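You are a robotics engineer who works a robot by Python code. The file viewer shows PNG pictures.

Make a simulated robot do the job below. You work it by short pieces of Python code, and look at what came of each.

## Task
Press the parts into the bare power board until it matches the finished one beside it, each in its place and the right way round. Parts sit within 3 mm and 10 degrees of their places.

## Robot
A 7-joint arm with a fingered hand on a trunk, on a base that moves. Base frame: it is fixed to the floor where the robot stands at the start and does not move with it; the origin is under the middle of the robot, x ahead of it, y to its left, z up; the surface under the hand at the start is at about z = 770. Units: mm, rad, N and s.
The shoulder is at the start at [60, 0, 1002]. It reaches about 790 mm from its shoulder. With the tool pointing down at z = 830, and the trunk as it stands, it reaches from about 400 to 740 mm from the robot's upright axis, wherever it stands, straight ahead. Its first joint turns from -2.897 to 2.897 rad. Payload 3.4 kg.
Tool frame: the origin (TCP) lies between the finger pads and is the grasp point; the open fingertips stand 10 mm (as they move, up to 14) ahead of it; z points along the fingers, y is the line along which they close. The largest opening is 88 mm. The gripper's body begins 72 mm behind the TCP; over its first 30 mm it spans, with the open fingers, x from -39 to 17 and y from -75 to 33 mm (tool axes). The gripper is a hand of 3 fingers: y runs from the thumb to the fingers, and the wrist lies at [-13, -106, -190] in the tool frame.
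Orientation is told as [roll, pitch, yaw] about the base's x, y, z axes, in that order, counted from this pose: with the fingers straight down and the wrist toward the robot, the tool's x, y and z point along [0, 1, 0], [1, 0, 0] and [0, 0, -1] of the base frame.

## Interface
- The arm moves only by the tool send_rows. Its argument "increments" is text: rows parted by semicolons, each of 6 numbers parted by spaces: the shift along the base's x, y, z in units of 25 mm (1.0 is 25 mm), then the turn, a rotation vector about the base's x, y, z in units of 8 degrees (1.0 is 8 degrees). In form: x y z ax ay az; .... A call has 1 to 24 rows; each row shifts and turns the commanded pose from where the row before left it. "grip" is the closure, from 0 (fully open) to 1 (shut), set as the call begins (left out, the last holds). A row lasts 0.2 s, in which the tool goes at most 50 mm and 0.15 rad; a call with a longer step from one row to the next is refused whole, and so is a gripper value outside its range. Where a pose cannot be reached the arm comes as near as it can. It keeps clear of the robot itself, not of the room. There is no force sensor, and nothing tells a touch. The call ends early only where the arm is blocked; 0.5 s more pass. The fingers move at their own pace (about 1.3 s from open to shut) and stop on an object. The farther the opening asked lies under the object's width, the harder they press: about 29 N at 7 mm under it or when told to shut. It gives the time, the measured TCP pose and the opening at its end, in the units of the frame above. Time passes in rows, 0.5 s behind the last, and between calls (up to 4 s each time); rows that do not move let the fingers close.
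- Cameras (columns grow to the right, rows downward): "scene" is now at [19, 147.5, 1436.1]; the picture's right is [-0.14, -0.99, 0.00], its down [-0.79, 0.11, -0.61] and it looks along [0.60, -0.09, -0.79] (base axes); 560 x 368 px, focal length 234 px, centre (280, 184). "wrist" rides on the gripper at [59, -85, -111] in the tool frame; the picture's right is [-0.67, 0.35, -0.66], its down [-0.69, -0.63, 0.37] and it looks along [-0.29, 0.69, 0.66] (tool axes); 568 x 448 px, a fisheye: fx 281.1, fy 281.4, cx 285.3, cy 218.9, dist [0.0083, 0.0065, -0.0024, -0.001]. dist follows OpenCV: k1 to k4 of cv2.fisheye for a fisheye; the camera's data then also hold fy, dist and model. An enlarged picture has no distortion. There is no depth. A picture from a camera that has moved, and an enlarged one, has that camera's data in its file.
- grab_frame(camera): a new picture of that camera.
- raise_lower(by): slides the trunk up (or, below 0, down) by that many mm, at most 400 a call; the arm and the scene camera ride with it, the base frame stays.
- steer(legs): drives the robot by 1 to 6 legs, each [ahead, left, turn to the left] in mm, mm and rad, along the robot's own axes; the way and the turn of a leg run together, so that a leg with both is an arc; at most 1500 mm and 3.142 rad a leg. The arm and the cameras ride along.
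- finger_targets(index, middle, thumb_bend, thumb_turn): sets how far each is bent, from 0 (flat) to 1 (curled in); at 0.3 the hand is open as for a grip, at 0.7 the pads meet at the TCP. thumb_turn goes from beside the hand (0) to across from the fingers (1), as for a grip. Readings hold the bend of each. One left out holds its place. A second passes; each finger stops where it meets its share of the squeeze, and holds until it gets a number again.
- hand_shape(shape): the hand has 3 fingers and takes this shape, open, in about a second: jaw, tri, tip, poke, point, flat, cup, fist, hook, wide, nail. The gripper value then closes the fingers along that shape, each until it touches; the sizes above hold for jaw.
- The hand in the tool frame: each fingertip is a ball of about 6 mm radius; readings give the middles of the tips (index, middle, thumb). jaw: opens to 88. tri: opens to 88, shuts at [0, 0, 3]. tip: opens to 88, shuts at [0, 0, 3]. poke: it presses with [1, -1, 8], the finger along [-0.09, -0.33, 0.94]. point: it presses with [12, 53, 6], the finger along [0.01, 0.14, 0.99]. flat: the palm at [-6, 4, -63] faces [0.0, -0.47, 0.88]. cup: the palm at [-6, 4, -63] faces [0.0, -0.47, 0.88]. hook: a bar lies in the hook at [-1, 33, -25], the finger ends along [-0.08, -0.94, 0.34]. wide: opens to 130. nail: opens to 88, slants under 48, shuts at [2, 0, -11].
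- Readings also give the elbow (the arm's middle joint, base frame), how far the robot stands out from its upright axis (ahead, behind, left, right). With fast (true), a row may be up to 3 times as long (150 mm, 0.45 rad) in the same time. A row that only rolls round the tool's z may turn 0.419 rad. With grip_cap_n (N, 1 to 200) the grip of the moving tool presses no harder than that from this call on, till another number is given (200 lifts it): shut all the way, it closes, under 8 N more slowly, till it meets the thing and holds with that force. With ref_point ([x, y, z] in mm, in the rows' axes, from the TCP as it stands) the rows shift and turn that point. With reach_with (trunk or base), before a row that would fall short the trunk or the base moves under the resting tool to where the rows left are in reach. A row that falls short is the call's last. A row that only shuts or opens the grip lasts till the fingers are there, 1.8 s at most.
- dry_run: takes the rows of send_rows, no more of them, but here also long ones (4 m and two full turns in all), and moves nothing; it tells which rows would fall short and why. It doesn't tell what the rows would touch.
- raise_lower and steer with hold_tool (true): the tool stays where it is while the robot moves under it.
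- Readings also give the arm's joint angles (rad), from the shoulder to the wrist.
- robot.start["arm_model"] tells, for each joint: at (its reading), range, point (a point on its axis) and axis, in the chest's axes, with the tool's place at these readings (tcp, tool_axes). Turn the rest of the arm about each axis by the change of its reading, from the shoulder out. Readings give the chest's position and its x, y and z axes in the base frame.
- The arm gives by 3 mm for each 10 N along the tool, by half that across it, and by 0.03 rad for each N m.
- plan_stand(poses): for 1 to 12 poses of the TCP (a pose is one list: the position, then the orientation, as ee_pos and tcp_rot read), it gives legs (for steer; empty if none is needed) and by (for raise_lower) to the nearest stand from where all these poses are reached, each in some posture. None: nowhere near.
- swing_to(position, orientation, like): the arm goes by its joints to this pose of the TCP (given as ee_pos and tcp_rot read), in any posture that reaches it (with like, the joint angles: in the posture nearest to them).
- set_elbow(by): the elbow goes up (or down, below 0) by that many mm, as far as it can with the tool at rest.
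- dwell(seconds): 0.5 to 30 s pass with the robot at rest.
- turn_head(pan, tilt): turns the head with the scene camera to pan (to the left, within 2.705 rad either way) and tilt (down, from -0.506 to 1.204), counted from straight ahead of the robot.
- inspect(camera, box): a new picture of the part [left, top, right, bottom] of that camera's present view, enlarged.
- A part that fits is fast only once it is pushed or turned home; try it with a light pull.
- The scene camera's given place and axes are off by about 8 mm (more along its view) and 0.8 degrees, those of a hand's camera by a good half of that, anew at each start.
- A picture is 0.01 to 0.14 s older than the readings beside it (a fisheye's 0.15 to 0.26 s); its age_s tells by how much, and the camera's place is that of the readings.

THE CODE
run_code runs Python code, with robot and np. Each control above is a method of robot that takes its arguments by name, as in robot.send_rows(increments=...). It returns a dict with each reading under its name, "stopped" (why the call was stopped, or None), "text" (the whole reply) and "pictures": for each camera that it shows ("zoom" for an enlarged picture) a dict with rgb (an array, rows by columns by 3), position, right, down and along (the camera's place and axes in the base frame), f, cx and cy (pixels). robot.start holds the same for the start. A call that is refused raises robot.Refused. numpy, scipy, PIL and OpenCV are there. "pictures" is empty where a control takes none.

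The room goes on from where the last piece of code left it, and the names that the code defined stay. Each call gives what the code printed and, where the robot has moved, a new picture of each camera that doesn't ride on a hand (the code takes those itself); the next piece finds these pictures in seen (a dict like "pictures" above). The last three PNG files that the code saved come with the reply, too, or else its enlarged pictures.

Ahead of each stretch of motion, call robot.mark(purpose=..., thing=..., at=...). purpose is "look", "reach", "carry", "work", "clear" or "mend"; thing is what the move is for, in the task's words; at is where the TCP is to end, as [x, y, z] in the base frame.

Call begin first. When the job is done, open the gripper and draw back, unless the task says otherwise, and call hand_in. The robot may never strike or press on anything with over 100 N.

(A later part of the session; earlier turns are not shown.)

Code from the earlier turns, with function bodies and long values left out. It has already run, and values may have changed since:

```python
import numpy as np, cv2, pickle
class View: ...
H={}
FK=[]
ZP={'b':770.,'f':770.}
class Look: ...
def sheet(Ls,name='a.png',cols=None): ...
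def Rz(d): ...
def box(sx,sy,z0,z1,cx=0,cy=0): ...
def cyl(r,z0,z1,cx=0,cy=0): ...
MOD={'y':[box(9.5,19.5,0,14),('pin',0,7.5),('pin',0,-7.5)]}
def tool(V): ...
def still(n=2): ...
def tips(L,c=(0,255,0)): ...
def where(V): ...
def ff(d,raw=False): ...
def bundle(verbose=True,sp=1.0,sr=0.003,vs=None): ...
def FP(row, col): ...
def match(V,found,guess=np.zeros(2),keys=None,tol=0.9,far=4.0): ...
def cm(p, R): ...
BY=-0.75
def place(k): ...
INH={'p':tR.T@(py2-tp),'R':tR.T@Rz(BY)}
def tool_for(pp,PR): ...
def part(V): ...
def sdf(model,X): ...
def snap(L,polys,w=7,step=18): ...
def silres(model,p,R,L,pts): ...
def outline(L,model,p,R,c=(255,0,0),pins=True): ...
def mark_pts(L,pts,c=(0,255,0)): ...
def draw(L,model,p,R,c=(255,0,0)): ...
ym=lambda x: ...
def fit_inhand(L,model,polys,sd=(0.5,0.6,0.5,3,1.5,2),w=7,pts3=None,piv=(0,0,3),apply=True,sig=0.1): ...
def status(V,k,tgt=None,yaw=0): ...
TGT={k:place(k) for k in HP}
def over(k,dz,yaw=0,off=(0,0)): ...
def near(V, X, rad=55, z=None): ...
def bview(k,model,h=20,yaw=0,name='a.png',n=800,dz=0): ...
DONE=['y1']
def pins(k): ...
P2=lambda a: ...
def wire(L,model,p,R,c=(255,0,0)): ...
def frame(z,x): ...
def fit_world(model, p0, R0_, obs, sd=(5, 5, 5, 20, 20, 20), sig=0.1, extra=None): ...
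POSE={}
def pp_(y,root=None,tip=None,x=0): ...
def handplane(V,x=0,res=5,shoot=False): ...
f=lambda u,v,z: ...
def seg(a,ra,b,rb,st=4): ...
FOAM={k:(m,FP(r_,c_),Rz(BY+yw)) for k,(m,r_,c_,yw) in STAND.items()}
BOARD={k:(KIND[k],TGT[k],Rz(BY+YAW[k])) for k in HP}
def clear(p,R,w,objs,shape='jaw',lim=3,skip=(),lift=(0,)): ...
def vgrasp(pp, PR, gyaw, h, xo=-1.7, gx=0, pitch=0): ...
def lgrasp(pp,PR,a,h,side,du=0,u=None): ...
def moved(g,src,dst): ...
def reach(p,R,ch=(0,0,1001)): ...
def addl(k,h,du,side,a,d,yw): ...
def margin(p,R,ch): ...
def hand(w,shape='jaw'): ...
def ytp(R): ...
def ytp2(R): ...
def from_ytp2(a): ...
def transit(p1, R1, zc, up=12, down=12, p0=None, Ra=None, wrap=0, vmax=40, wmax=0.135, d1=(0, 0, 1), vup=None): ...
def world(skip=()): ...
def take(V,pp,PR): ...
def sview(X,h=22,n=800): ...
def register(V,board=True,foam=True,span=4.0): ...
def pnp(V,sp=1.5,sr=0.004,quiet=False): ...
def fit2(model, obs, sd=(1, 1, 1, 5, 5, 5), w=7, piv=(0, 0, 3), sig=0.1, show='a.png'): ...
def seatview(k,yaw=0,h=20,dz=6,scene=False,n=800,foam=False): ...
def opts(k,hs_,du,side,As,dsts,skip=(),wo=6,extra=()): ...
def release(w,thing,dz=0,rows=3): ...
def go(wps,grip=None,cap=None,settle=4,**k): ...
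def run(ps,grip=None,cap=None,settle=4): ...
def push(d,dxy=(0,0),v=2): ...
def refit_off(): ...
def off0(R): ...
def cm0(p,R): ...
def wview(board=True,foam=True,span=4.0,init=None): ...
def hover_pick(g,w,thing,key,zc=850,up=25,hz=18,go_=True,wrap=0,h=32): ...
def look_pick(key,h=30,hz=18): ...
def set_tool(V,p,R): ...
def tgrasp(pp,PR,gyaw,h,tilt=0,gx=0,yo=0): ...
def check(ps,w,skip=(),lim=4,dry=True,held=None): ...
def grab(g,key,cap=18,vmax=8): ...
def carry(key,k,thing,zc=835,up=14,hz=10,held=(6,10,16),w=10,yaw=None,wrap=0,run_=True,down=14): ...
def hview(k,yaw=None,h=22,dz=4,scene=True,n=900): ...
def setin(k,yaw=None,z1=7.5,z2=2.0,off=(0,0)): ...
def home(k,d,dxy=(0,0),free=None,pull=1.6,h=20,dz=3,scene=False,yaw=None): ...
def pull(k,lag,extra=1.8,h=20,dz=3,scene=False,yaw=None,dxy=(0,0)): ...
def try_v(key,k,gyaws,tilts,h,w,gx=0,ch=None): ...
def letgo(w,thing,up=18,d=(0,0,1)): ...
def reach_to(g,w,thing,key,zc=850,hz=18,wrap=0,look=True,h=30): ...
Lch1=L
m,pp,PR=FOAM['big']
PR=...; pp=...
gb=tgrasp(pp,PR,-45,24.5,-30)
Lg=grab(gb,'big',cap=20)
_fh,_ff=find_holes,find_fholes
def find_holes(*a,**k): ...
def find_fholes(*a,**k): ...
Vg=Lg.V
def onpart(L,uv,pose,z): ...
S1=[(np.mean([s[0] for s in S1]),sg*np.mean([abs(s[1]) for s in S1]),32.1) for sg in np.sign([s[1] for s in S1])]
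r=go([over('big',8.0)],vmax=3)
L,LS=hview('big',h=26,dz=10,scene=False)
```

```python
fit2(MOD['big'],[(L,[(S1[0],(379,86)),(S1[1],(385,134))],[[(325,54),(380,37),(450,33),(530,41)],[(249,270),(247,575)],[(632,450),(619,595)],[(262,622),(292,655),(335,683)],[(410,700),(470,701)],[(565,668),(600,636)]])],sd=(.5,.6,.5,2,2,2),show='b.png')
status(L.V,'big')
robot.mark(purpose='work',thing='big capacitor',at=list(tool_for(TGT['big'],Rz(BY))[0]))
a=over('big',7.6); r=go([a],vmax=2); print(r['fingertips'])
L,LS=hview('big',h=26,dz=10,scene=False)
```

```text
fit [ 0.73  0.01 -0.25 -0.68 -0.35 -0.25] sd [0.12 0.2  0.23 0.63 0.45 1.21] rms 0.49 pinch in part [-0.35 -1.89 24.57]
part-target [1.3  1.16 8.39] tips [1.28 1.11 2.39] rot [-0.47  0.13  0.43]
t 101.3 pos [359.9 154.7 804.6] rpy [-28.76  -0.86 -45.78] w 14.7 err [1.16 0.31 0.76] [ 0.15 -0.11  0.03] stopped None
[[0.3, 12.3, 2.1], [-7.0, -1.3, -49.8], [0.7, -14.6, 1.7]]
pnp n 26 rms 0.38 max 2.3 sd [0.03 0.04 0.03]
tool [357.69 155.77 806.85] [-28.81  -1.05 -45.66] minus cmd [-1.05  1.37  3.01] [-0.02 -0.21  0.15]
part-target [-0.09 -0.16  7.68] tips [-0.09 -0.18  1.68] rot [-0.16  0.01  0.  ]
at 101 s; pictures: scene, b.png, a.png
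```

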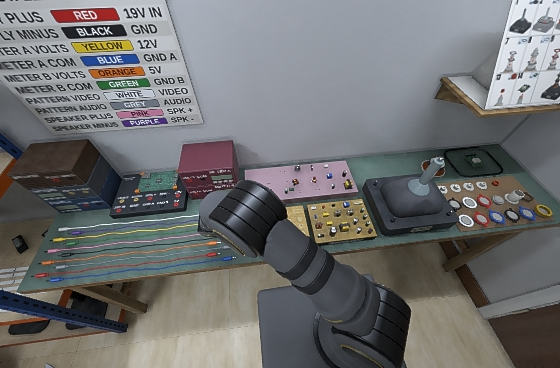

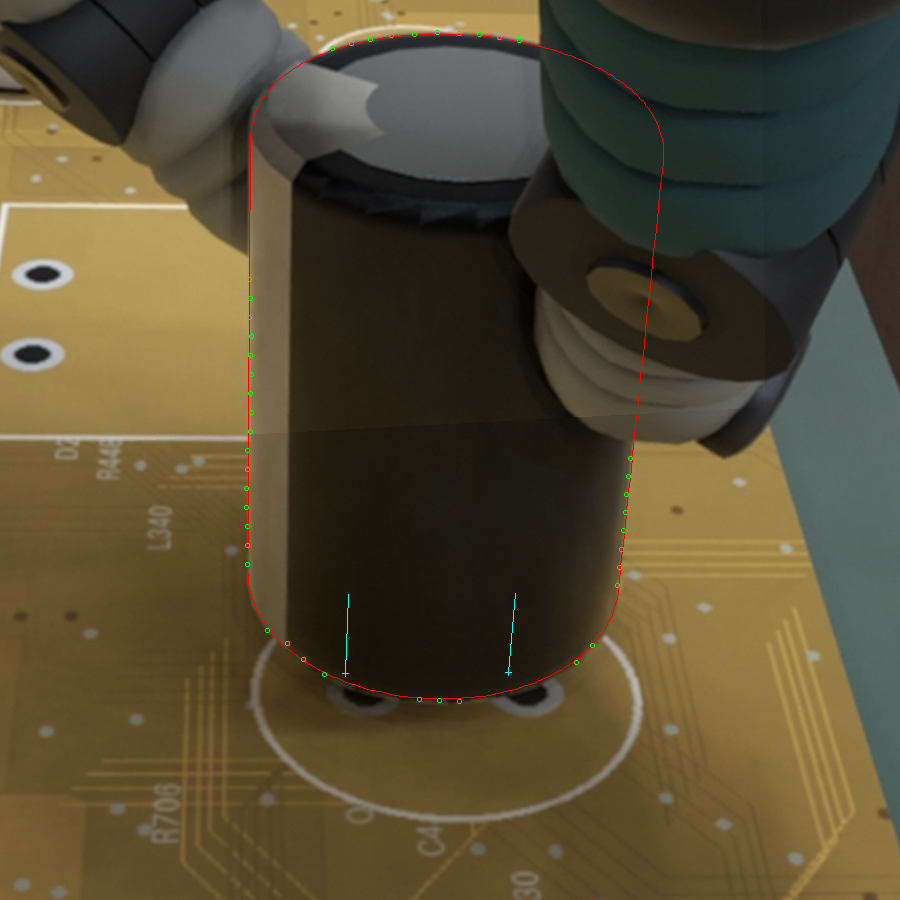

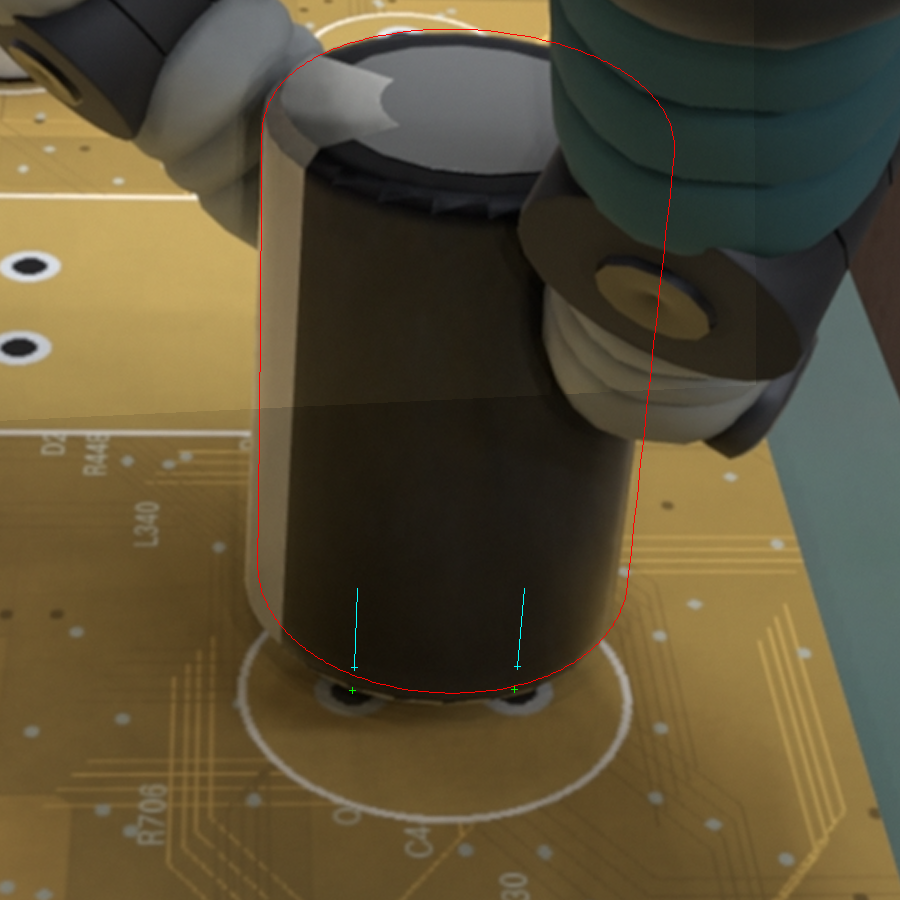

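```python
fit2(MOD['big'],[(L,[(S1[0],(394,79)),(S1[1],(398,127))],[[(340,50),(395,35),(460,33),(535,43)],[(257,270),(245,570)],[(634,450),(616,595)],[(258,615),(287,648),(325,678)],[(400,699),(460,702)],[(555,672),(595,638)]])],sd=(.4,.5,.4,2,3,2),show='b.png')
status(L.V,'big')
setin('big',z1=7.0); L=seatview('big',h=26,dz=10)
```

```text
fit [ 0.22 -0.09 -0.01 -0.1   1.89  0.76] sd [0.12 0.19 0.21 0.64 0.46 1.2 ] rms 0.47 pinch in part [-0.43 -2.09 24.67]
part-target [0.74 0.46 7.64] tips [0.91 0.55 1.64] rot [ 0.85 -1.67 -0.59]
t 103.4 pos [359.8 152.7 801.1] rpy [-30.48  -0.34 -45.15] w 15.4 err [ 0.99 -1.64  2.89] [ 0.15 -0.19  0.05] stopped None
[[0.3, 12.3, 2.1], [-7.0, -1.3, -49.8], [0.7, -14.6, 1.7]]
pnp n 27 rms 0.41 max 2.7 sd [0.03 0.03 0.03]
tool [357.75 155.22 802.69] [-30.51  -0.51 -45.12] minus cmd [-1.06  0.89  4.48] [ 0.02 -0.29  0.09]
part-target [ 0.03 -0.47  3.46] tips [ 0.04 -0.47 -2.54] rot [ 0.04 -0.08 -0.06]
at 103 s; pictures: scene, b.png, a.png
```

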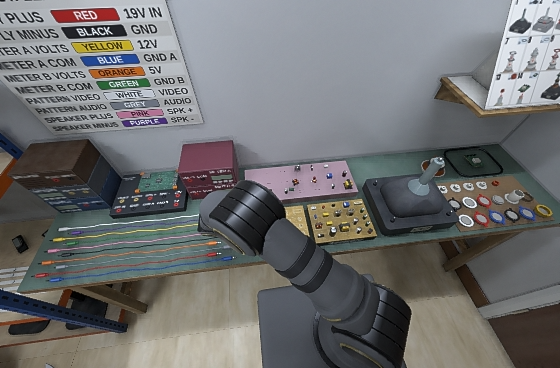

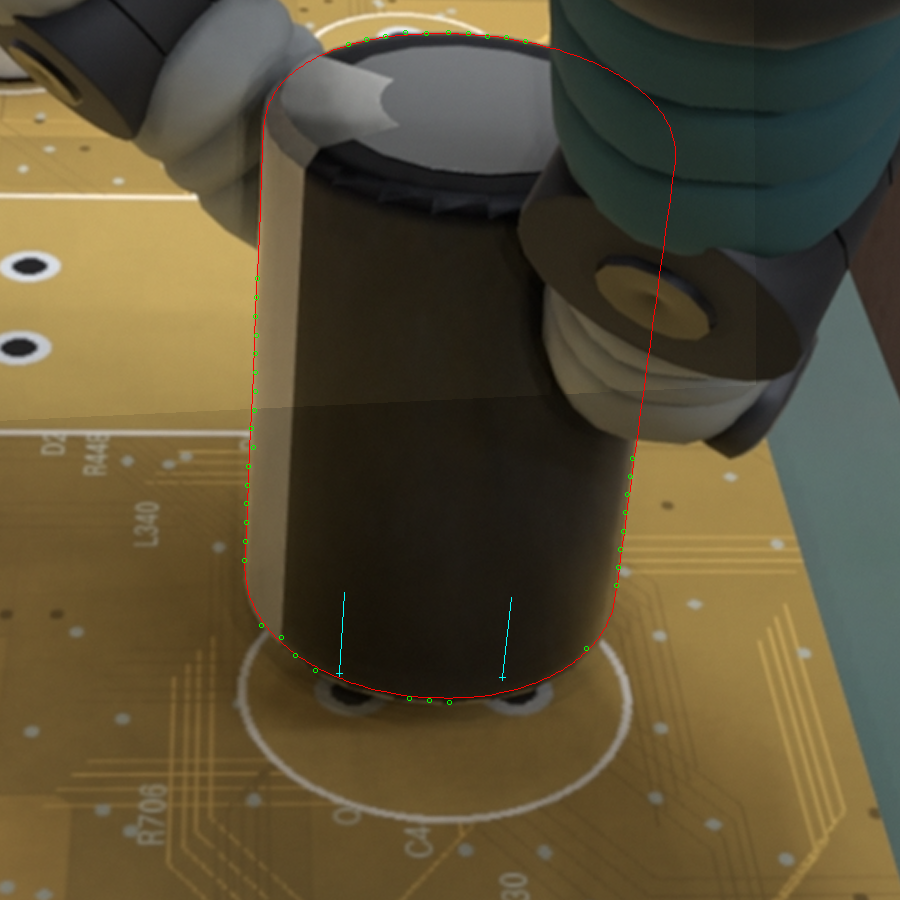

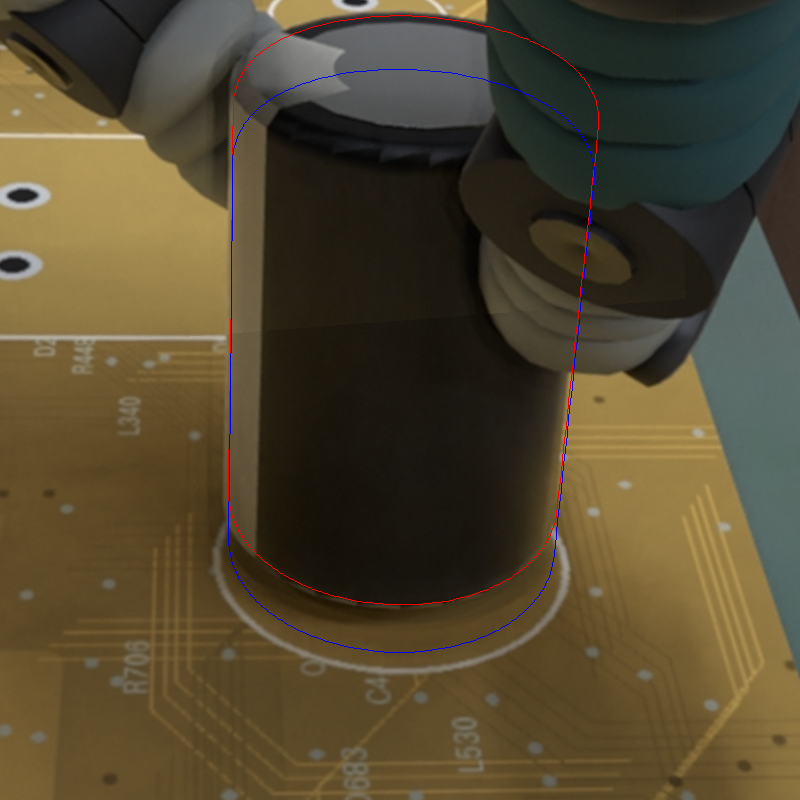

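```python
L,lag=home('big',7.8,(-0.3,0.2),free=3.0,h=26,dz=10)
L=pull('big',lag,h=26,dz=10)
```

```text
t 105.5 pos [361.2 155.1 796.1] rpy [-30.48  -0.46 -45.26] w 15.5 err [2.69 0.56 5.69] [ 0.07 -0.28 -0.06] stopped None
[[0.3, 12.3, 2.1], [-7.0, -1.3, -49.8], [0.7, -14.6, 1.7]]
pnp n 28 rms 0.45 max 1.4 sd [0.03 0.03 0.02]
tool [358.25 156.12 797.82] [-30.49  -0.6  -45.12] minus cmd [-0.26  1.58  7.41] [-0.04 -0.37  0.09]
part-target [ 0.57  0.4  -1.41] tips [ 0.59  0.4  -7.41] rot [-0.02 -0.16 -0.07]
lag 4.4084293631867695
t 107.2 pos [360.6 154.5 798. ] rpy [-30.6   -0.46 -45.21] w 15.4 err [ 2.09 -0.04  0.18] [-0.01 -0.19 -0.  ] stopped None
[[0.3, 12.3, 2.1], [-7.0, -1.3, -49.8], [2.0, -15.2, 1.5]]
pnp n 28 rms 0.40 max 2.8 sd [0.03 0.03 0.02]
tool [357.63 155.76 799.94] [-30.56  -0.55 -45.05] minus cmd [-0.88  1.22  2.12] [-0.05 -0.28  0.15]
part-target [-0.09  0.04  0.72] tips [-0.09  0.03 -5.28] rot [-0.03 -0.07 -0.  ]
at 107 s; pictures: scene, b.png, a.png
```

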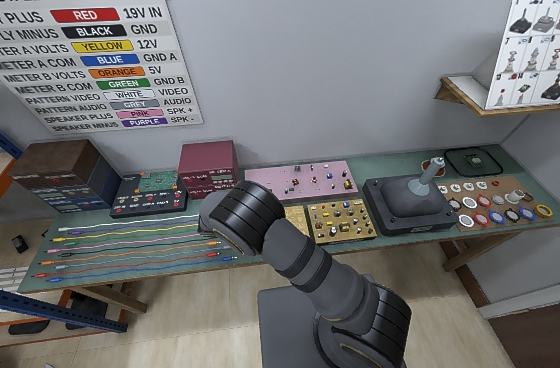

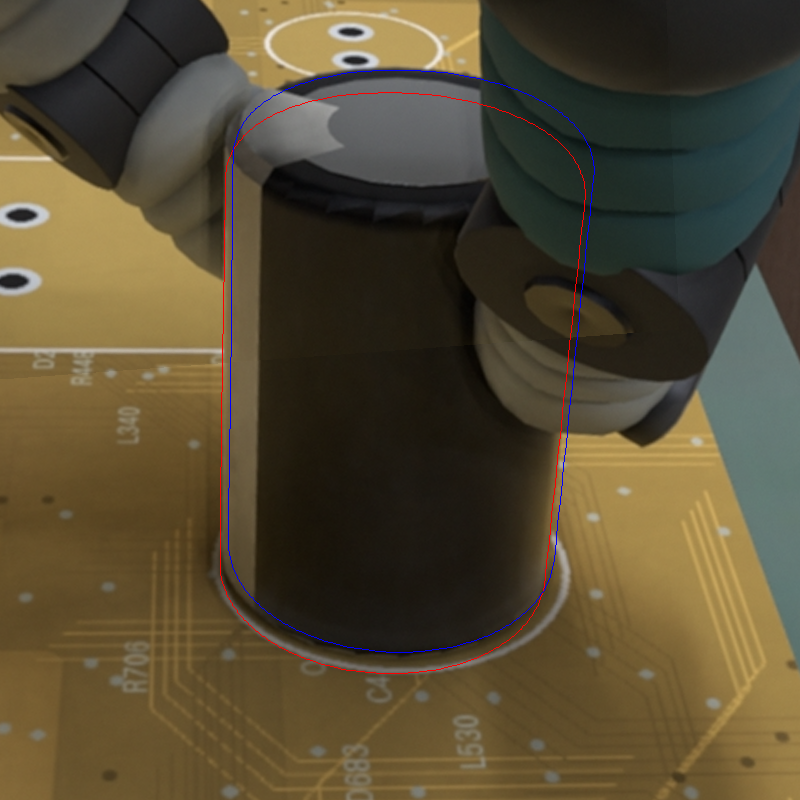

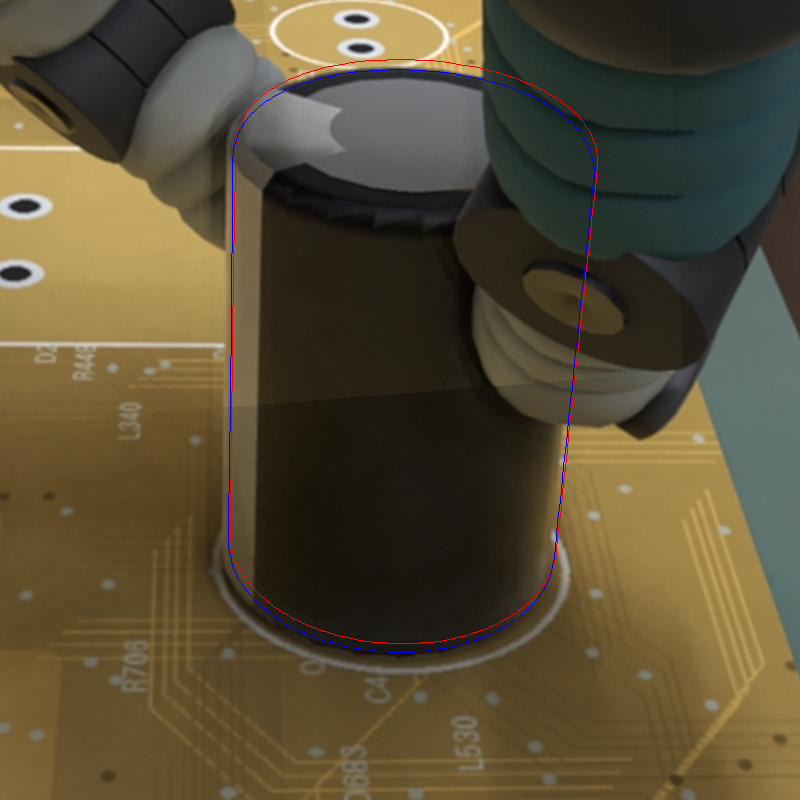

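```python
DONE.append('big'); BOARD['big']=('big',TGT['big'],Rz(BY))
def sfoam():
    VS=View('scene'); VS.cover((525,680),(-215,200),ZP['f'],(2,4)); VS.cover((325,485),(-5,215),ZP['b'],(2,2)); register(VS); return VS
VS=sfoam()
La=Look(VS,[575,25,783],h=45,n=900)
for k in ('chokeL','gL','gA'): outline(La,MOD[FOAM[k][0]],*FOAM[k][1:])
Lb=Look(Lch1.V,[588,12,785],h=24,n=900,shoot=False)
sheet([La,Lb])
```

```text
pnp n 21 rms 0.18 max 0.8 sd [0.99 1.11 0.53]
at 107 s; pictures: a.png
```

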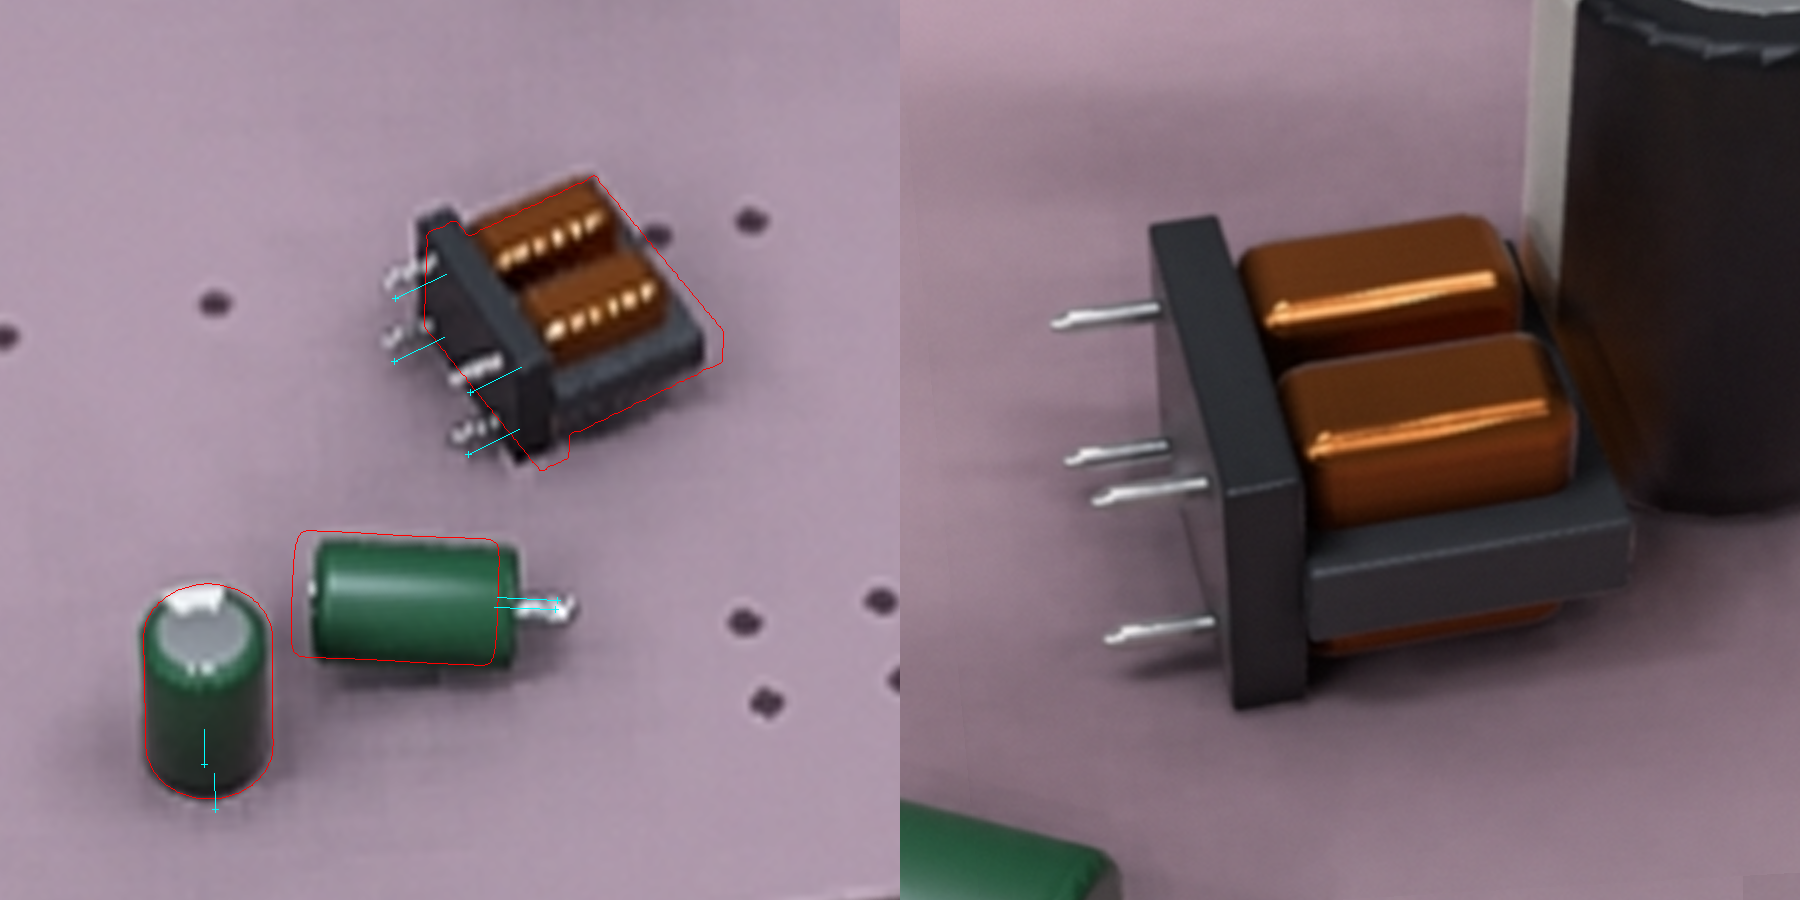

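```python
def addfoam(name,row,col,offs,yaw=0):
    for i,o in enumerate(offs):
        H['f',name+str(i)]=FP(row,col)+Rz(BY+yaw)@[o[0],o[1],0]; FK.append(('f',name+str(i)))
print(H['f','E0']-FP(1,2))
addfoam('E1',1,2,[(0,-11)]); addfoam('big',1,3,[(0,5),(0,-5)]); addfoam('ya',0,0,[(0,7.5),(0,-7.5)]); addfoam('yb',0,4,[(0,7.5),(0,-7.5)])
POSE['choke']=fit_world(MOD['choke'],*POSE['choke'],[(Lb,pp_(7,(262,310),(150,323),-5)+pp_(7,(268,445),(163,462),5)+pp_(-7,(306,484),(190,501),-5)+pp_(-7,(313,623),(203,639),5),None)],extra=lambda p,R:np.r_[(p[2]-785.0)/.2,R[2,1]/.01])
FOAM['chokeL']=('choke',)+POSE['choke']
def onplane(L,uv,pose,ax,val):
    o,d=L.ray(*uv); o=(o-pose[0])@pose[1]; d=d@pose[1]; return o+d*(val-o[ax])/d[ax]
P_=POSE['choke']
print('base',[onplane(Lb,uv,P_,2,0) for uv in ((250,226),(328,493),(335,710))],onplane(Lb,(401,483),P_,0,-8))
print('core',[onplane(Lb,uv,P_,1,-12) for uv in ((411,574),(730,520),(729,583),(411,640))],onplane(Lb,(612,242),P_,0,-2.5))
pg=POSE['g'][0]-POSE['g'][1][:,2]*2.2; POSE['g']=(pg,POSE['g'][1]); FOAM['gL']=('g',)+POSE['g']
Lb.reset(); outline(Lb,MOD['choke'],*P_); La.reset(); outline(La,MOD['choke'],*P_); outline(La,MOD['g'],*POSE['g']); sheet([La,Lb])
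opts('choke',(15,),0,-1,(50,54,57),[('choke',0)],wo=5)
```

```text
[ 0.11 10.98  0.  ]
p [586.67  20.59 784.97] z [ 0.25 -0.97 -0.  ] y [ 0.97  0.25 -0.  ] rms 0.36 sd [0.22 0.06 0.19 0.48 0.37 0.37]
base [array([-8.55,  9.7 ,  0.  ]), array([-10.22, -13.29,   0.  ]), array([  5.48, -12.89,   0.  ])] [ -8.   -11.05   3.97]
core [array([ -2.61, -12.  ,   4.22]), array([ -2.95, -12.  ,  20.68]), array([  1.64, -12.  ,  20.95]), array([  2.14, -12.  ,   4.18])] [-2.5  11.55 20.74]
choke h 15 a 50 pick {'foam': 1.9} 0
     -> choke 0 [ 89.32  -0.   -40.  ] 0 {'By2': 0.9, 'Bbig': 0.1}
choke h 15 a 54 pick {'foam': 1.9} 0
     -> choke 0 [ 89.32   0.   -36.  ] 0 {'By2': 0.9, 'Bbig': 2.1}
choke h 15 a 57 pick {'foam': 1.8} 0
     -> choke 0 [ 89.32  -0.   -33.  ] 0 {'By2': 1.0}
at 107 s; pictures: a.png
```

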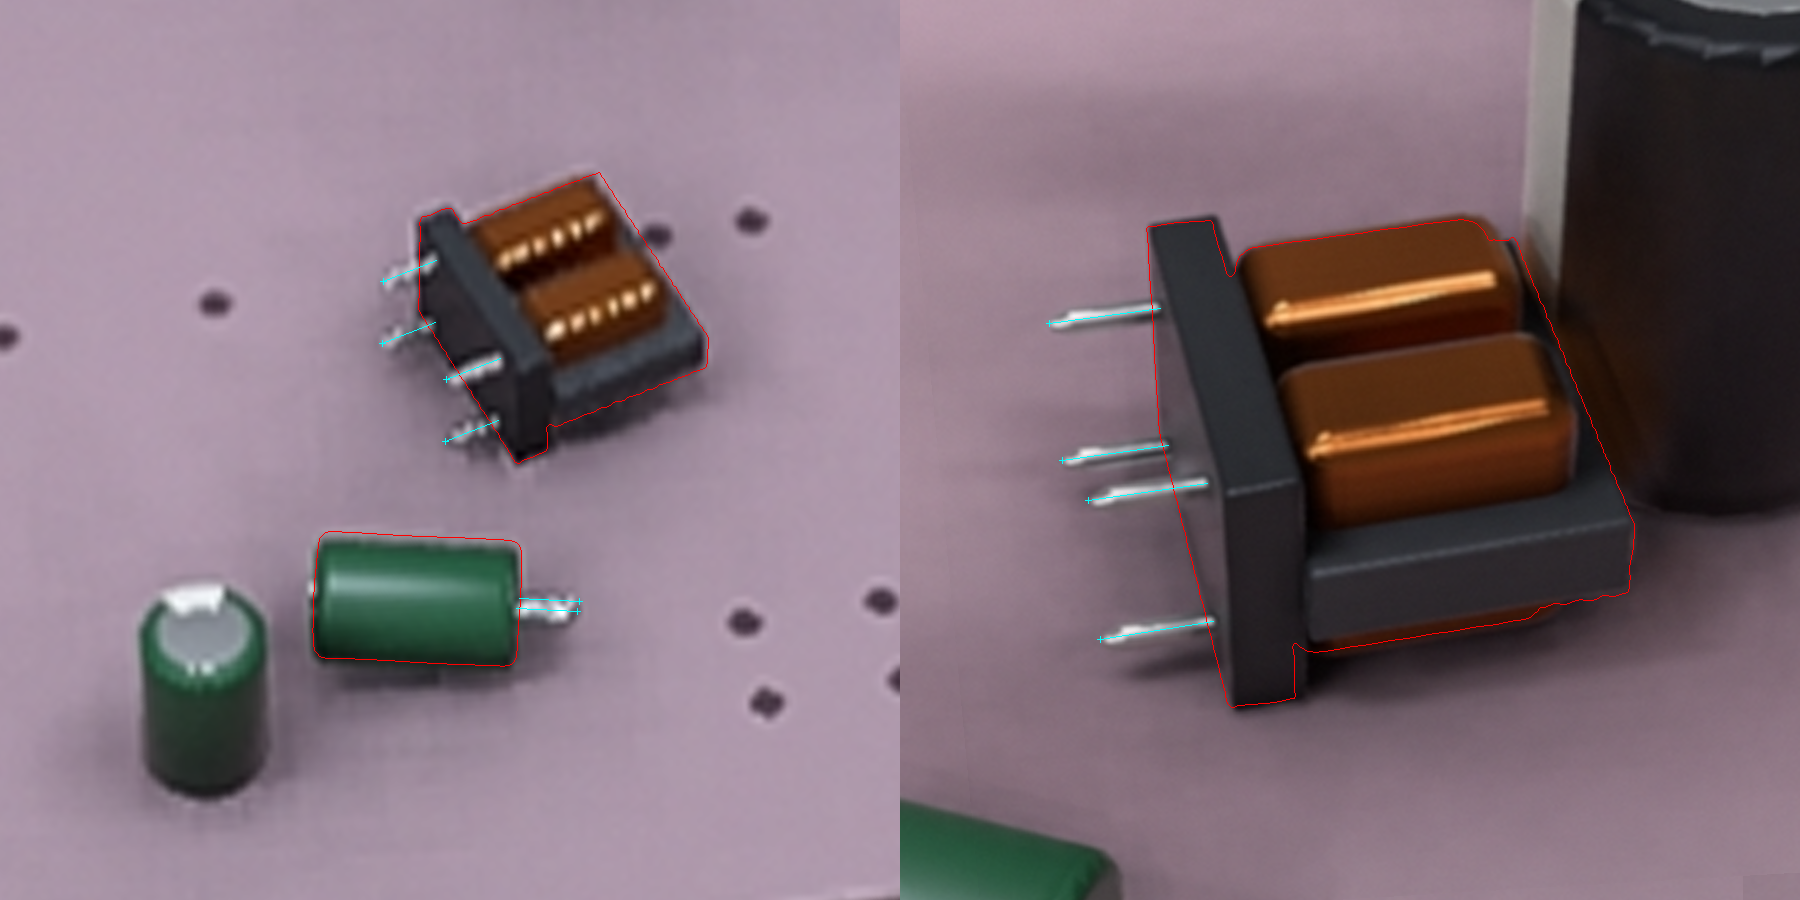

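```python
MOD['choke']=[box(16,22,0,4),box(5,24,4,21),box(16,7.5,4,19,0,4.6)+(1.5,),box(16,7.5,4,19,0,-4.6)+(1.5,)]+pins('choke')
def lgrasp(pp,PR,a,h,side,du=0,u=None):
    t=PR[:,2]; u=np.array([0,0,1.]) if u is None else np.array(u,float); u=u-t*(u@t); u/=np.linalg.norm(u)
    z=-(np.cos(np.radians(a))*u+np.sin(np.radians(a))*t); y=side*np.cross(t,u); R=np.c_[np.cross(y,z),y,z]
    return pp+t*h+u*du-R@[0.4,0,2.8],R
gc=lgrasp(*POSE['choke'],55,15,-1,0)
letgo(30,'big capacitor',18)
L=reach_to(gc,33,'choke','chokeL',zc=865,hz=15,h=34)
```

```text
at grasp {'foam': 1.3}
17 rows; near: {}
every row is in reach
t 114.1 pos [594.7  -0.6 798.2] rpy [55.35  0.11 14.32] w 32.5 err [ 2.6  -2.15 -0.48] [ 0.11  0.15 -0.08] stopped None
pnp n 40 rms 0.52 max 1.7 sd [0.03 0.03 0.02]
tool [592.49   1.65 800.52] [55.49  0.23 14.34] minus cmd [0.39 0.09 1.83] [ 0.22  0.3  -0.07]
at 114 s; pictures: scene, a.png
```

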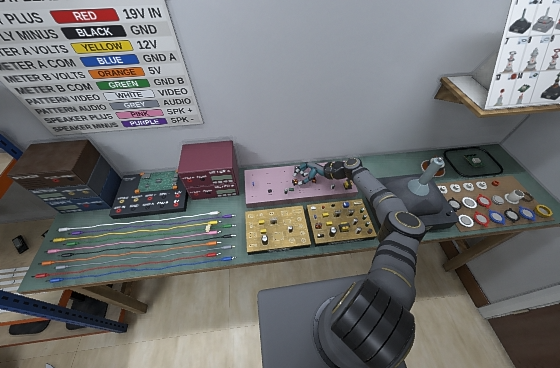

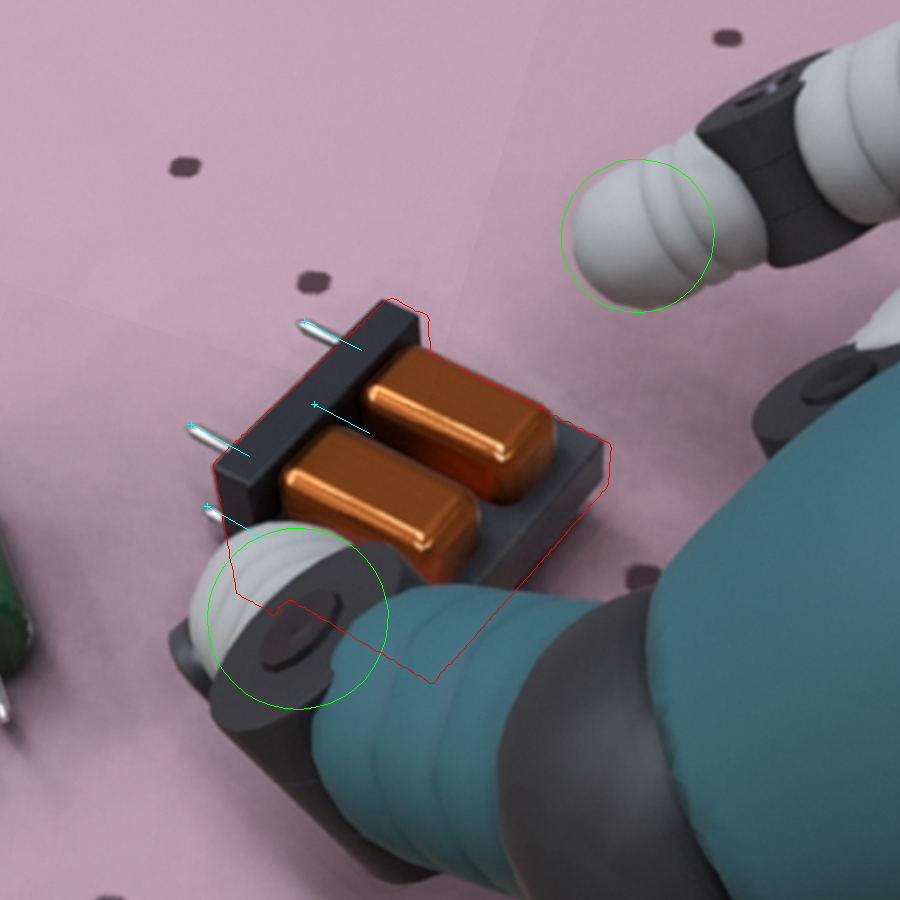

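```python
POSE['choke']=fit_world(MOD['choke'],*POSE['choke'],[(L,pp_(7,None,(295,321),-5)+pp_(-7,None,(186,426),-5)+pp_(-7,None,(203,509),5)+[((-8,-11,0),(214,466)),((-8,11,0),(384,301)),((-8,11,4),(418,318)),((-2.5,12,21),(603,447))],None)],sd=(1,1,.2,1,1,2))
FOAM['chokeL']=('choke',)+POSE['choke']
gc=lgrasp(*POSE['choke'],55,15,-1,0)
Lg=grab(gc,'chokeL',cap=20,vmax=6); tips(Lg); sheet([Lg])
print(INH['R'].T@([0.4,0,2.8]-INH['p']))
```

```text
p [586.16  20.87 784.87] z [ 0.27 -0.96 -0.03] y [ 0.96  0.27 -0.01] rms 0.90 sd [0.13 0.18 0.19 0.65 0.61 0.56]
t 115.4 pos [594.6   2.9 784.5] rpy [56.32 -0.29 15.93] w 32.5 err [ 4.05 -0.99  0.63] [ 0.17 -0.02  0.04] stopped None
t 117.5 pos [594.5   3.  784. ] rpy [56.32 -0.29 15.93] w 17.5 err [ 3.95 -0.89  0.13] [ 0.17 -0.02  0.04] stopped None
[[0.2, 13.3, 2.1], [-6.6, -2.0, -49.0], [0.1, -17.5, 1.7]] [0.64, 1.0, 0.6, 1.0]
pnp n 38 rms 0.58 max 2.8 sd [0.02 0.03 0.02]
tool [591.3    5.55 785.81] [56.33 -0.13 16.07] minus cmd [0.75 1.66 1.94] [0.14 0.14 0.19]
in hand [ 8.17 -0.7  13.96]
[-0.07  0.76 13.59]
at 118 s; pictures: scene, c.png, a.png
```

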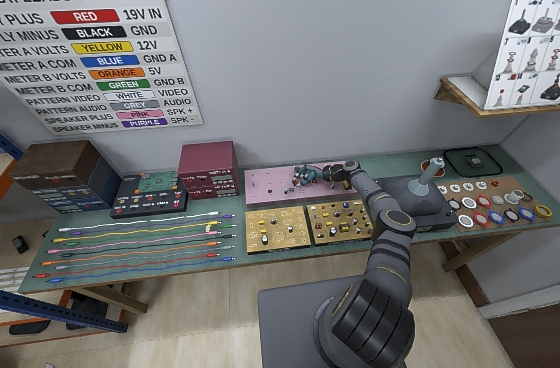

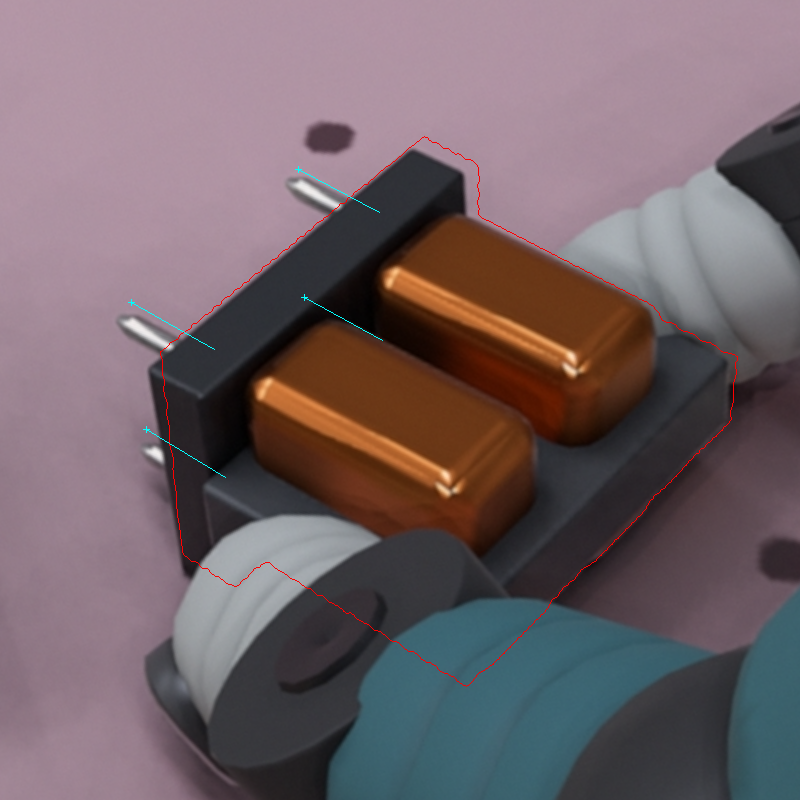

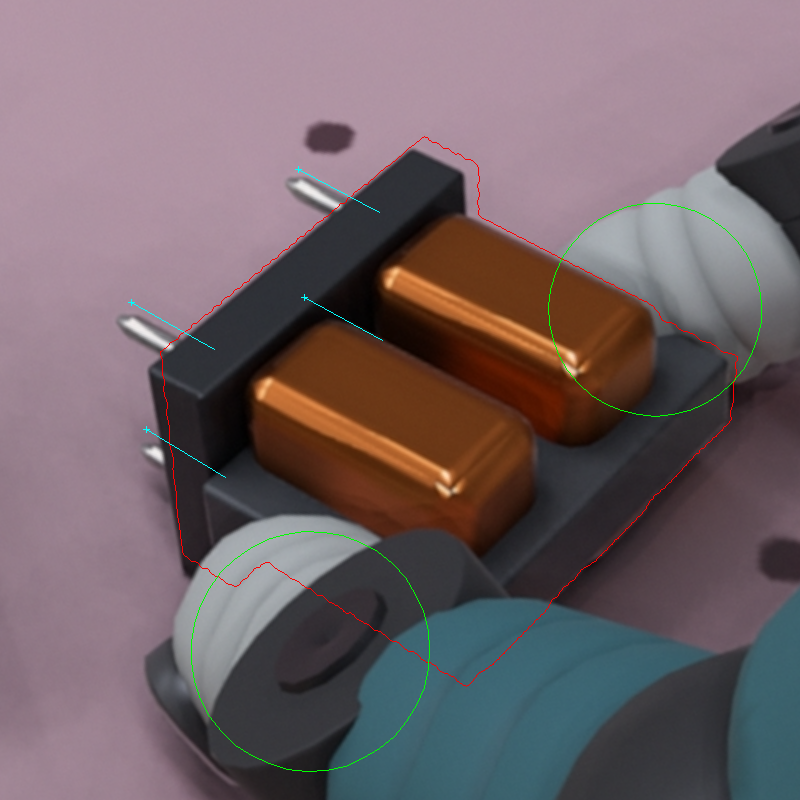

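```python
CH=[(-8,-11,0),(-8,11,0),(-8,11,4),(-2.5,12,21),(-8,-11,4),(-2.5,-12,4)]
fit2(MOD['choke'],[(Lg,pp_(7,None,(285,181),-5)+pp_(-7,None,(116,318),-5)+pp_(-7,None,(141,449),5)+list(zip(CH,[(150,371),(413,149),(464,173),(727,360),(201,400),(204,484)])),None)],sd=(.6,1,.6,3,3,3))
g=tool_for(TGT['choke'],Rz(BY))
for w in (18,26,28): print(w,clear(*g,w,world(['chokeL']),'tip',4),clear(g[0]-[0,0,2],g[1],w,world(['chokeL']),'tip',4))
carry('chokeL','choke','choke',held=(8,12,21),w=18,up=18,zc=870,down=25,run_=False)
```

```text
fit [-0.09 -0.67  0.17 -0.08 -1.21 -0.91] sd [0.14 0.24 0.36 0.44 0.44 0.29] rms 0.84 pinch in part [ 0.2   1.44 13.75]
18 {} {'Bbig': 3.1}
26 {'By2': 2.7, 'Bbig': 3.2} {'By2': 1.8, 'Bbig': 1.9}
28 {'By2': 1.8, 'Bbig': 3.0} {'By2': 1.0, 'Bbig': 1.7}
seat [390.27 198.74 788.22] [ 89.24  -0.19 -33.91] {}
21 rows; near: {}
every row is in reach
at 118 s; pictures: scene, a.png
```

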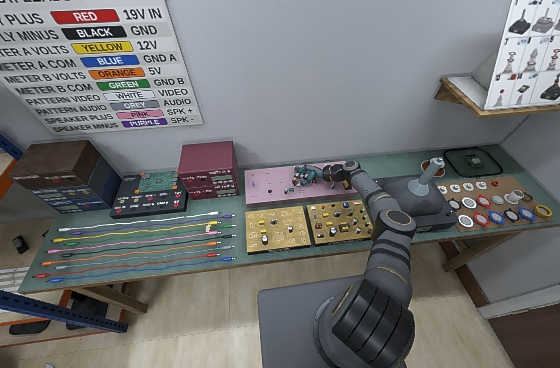

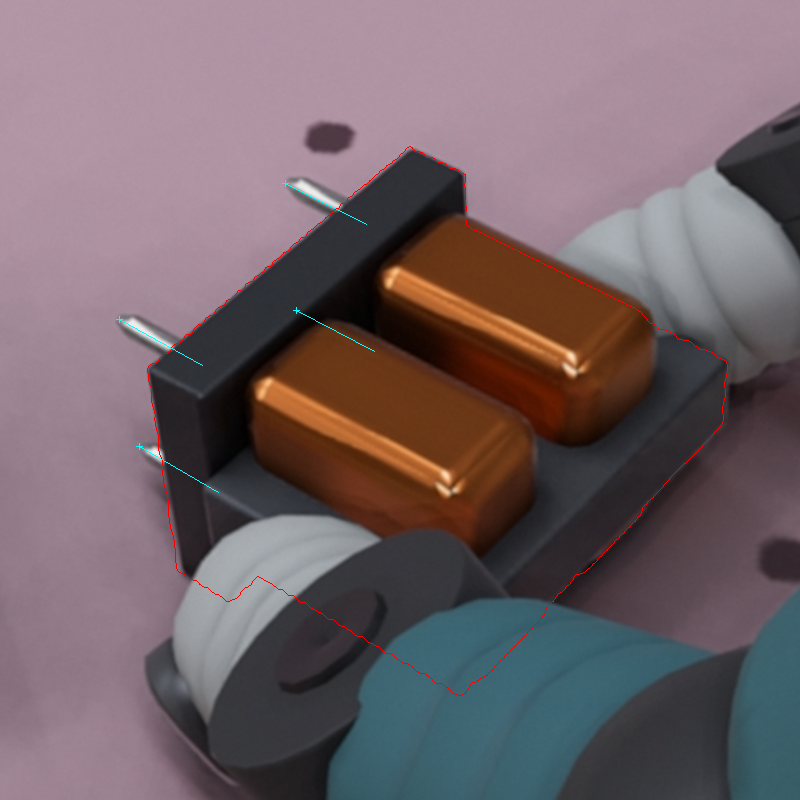

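```python
if carry('chokeL','choke','choke',held=(8,12,21),w=18,up=18,zc=870,down=25): L,LS=hview('choke',h=24,dz=5)
```

```text
seat [390.27 198.74 788.22] [ 89.24  -0.19 -33.91] {}
21 rows; near: {}
every row is in reach
t 122.8 pos [391.7 195.6 797.4] rpy [-33.46  -0.06  88.98] w 16.9 err [ 0.96 -1.32  2.  ] [-0.13  0.45 -0.26] stopped None
[[0.4, 13.4, 3.2], [-6.6, -2.0, -49.0], [2.0, -16.6, 2.0]]
pnp n 16 rms 0.75 max 2.8 sd [0.04 0.03 0.03]
tool [389.09 197.7  798.85] [-33.44  -0.23  89.16] minus cmd [-1.65  0.78  3.44] [ 0.05  0.47 -0.08]
part-target [-1.31 -1.04 10.62] tips [-1.36 -1.03  4.62] rot [ 0.05  0.47 -0.08]
pnp n 12 rms 0.09 max 0.3 sd [1.76 1.59 0.52]
at 123 s; pictures: scene, a.png
```

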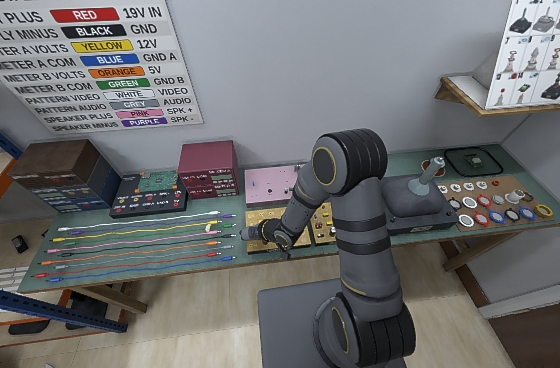

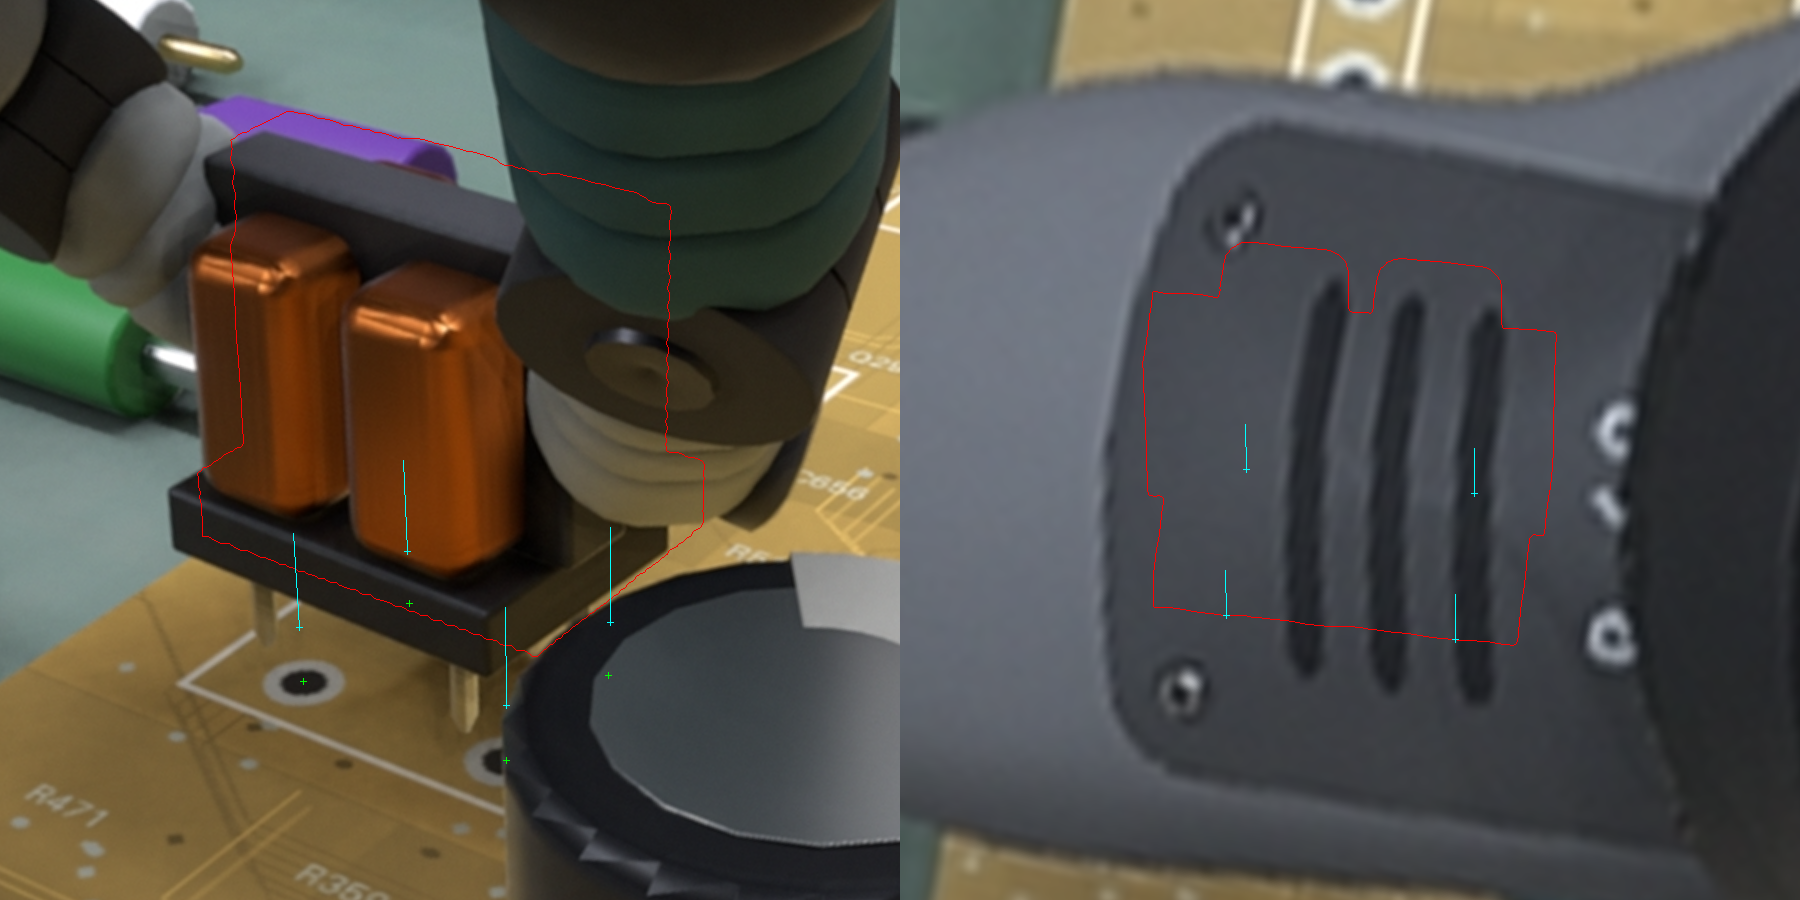

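```python
fit2(MOD['choke'],[(L,pp_(7,None,(267,651),-5)+pp_(-7,None,(467,734),-5)+[((-8,11,0),(172,546)),((-8,11,4),(169,490)),((-8,-11,0),(487,677)),((-8,-11,4),(487,614)),((-2.5,12,21),(204,159)),((2.5,12,21),(262,131)),((8,-11,0),(668,547))],None)],sd=(2,.8,.8,4,4,4),show='b.png')
status(L.V,'choke')
r=go([over('choke',8.0)],vmax=3); print(r['fingertips'])
L,LS=hview('choke',h=24,dz=5,scene=False)
```

```text
fit [1.57 1.44 0.39 1.94 0.33 2.  ] sd [0.13 0.23 0.34 0.47 0.43 0.28] rms 1.22 pinch in part [ 1.35  0.03 14.94]
part-target [-2.54  0.33  9.45] tips [-2.63  0.28  3.45] rot [-0.45  0.81 -2.82]
t 124.3 pos [394.1 195.3 794.7] rpy [-34.78  -0.69  92.07] w 16.9 err [ 1.07 -1.14  0.75] [ 0.07 -0.05  0.01] stopped None
[[0.4, 13.4, 3.2], [-6.6, -2.0, -49.0], [0.9, -16.2, 2.7]]
pnp n 15 rms 0.61 max 1.3 sd [0.04 0.03 0.03]
tool [391.57 197.61 797.67] [-34.62  -0.77  92.17] minus cmd [-1.47  1.16  3.72] [0.15 0.1  0.1 ]
part-target [0.29 0.42 8.28] tips [0.33 0.43 2.28] rot [ 0.11 -0.36  0.18]
at 124 s; pictures: scene, b.png, a.png
```

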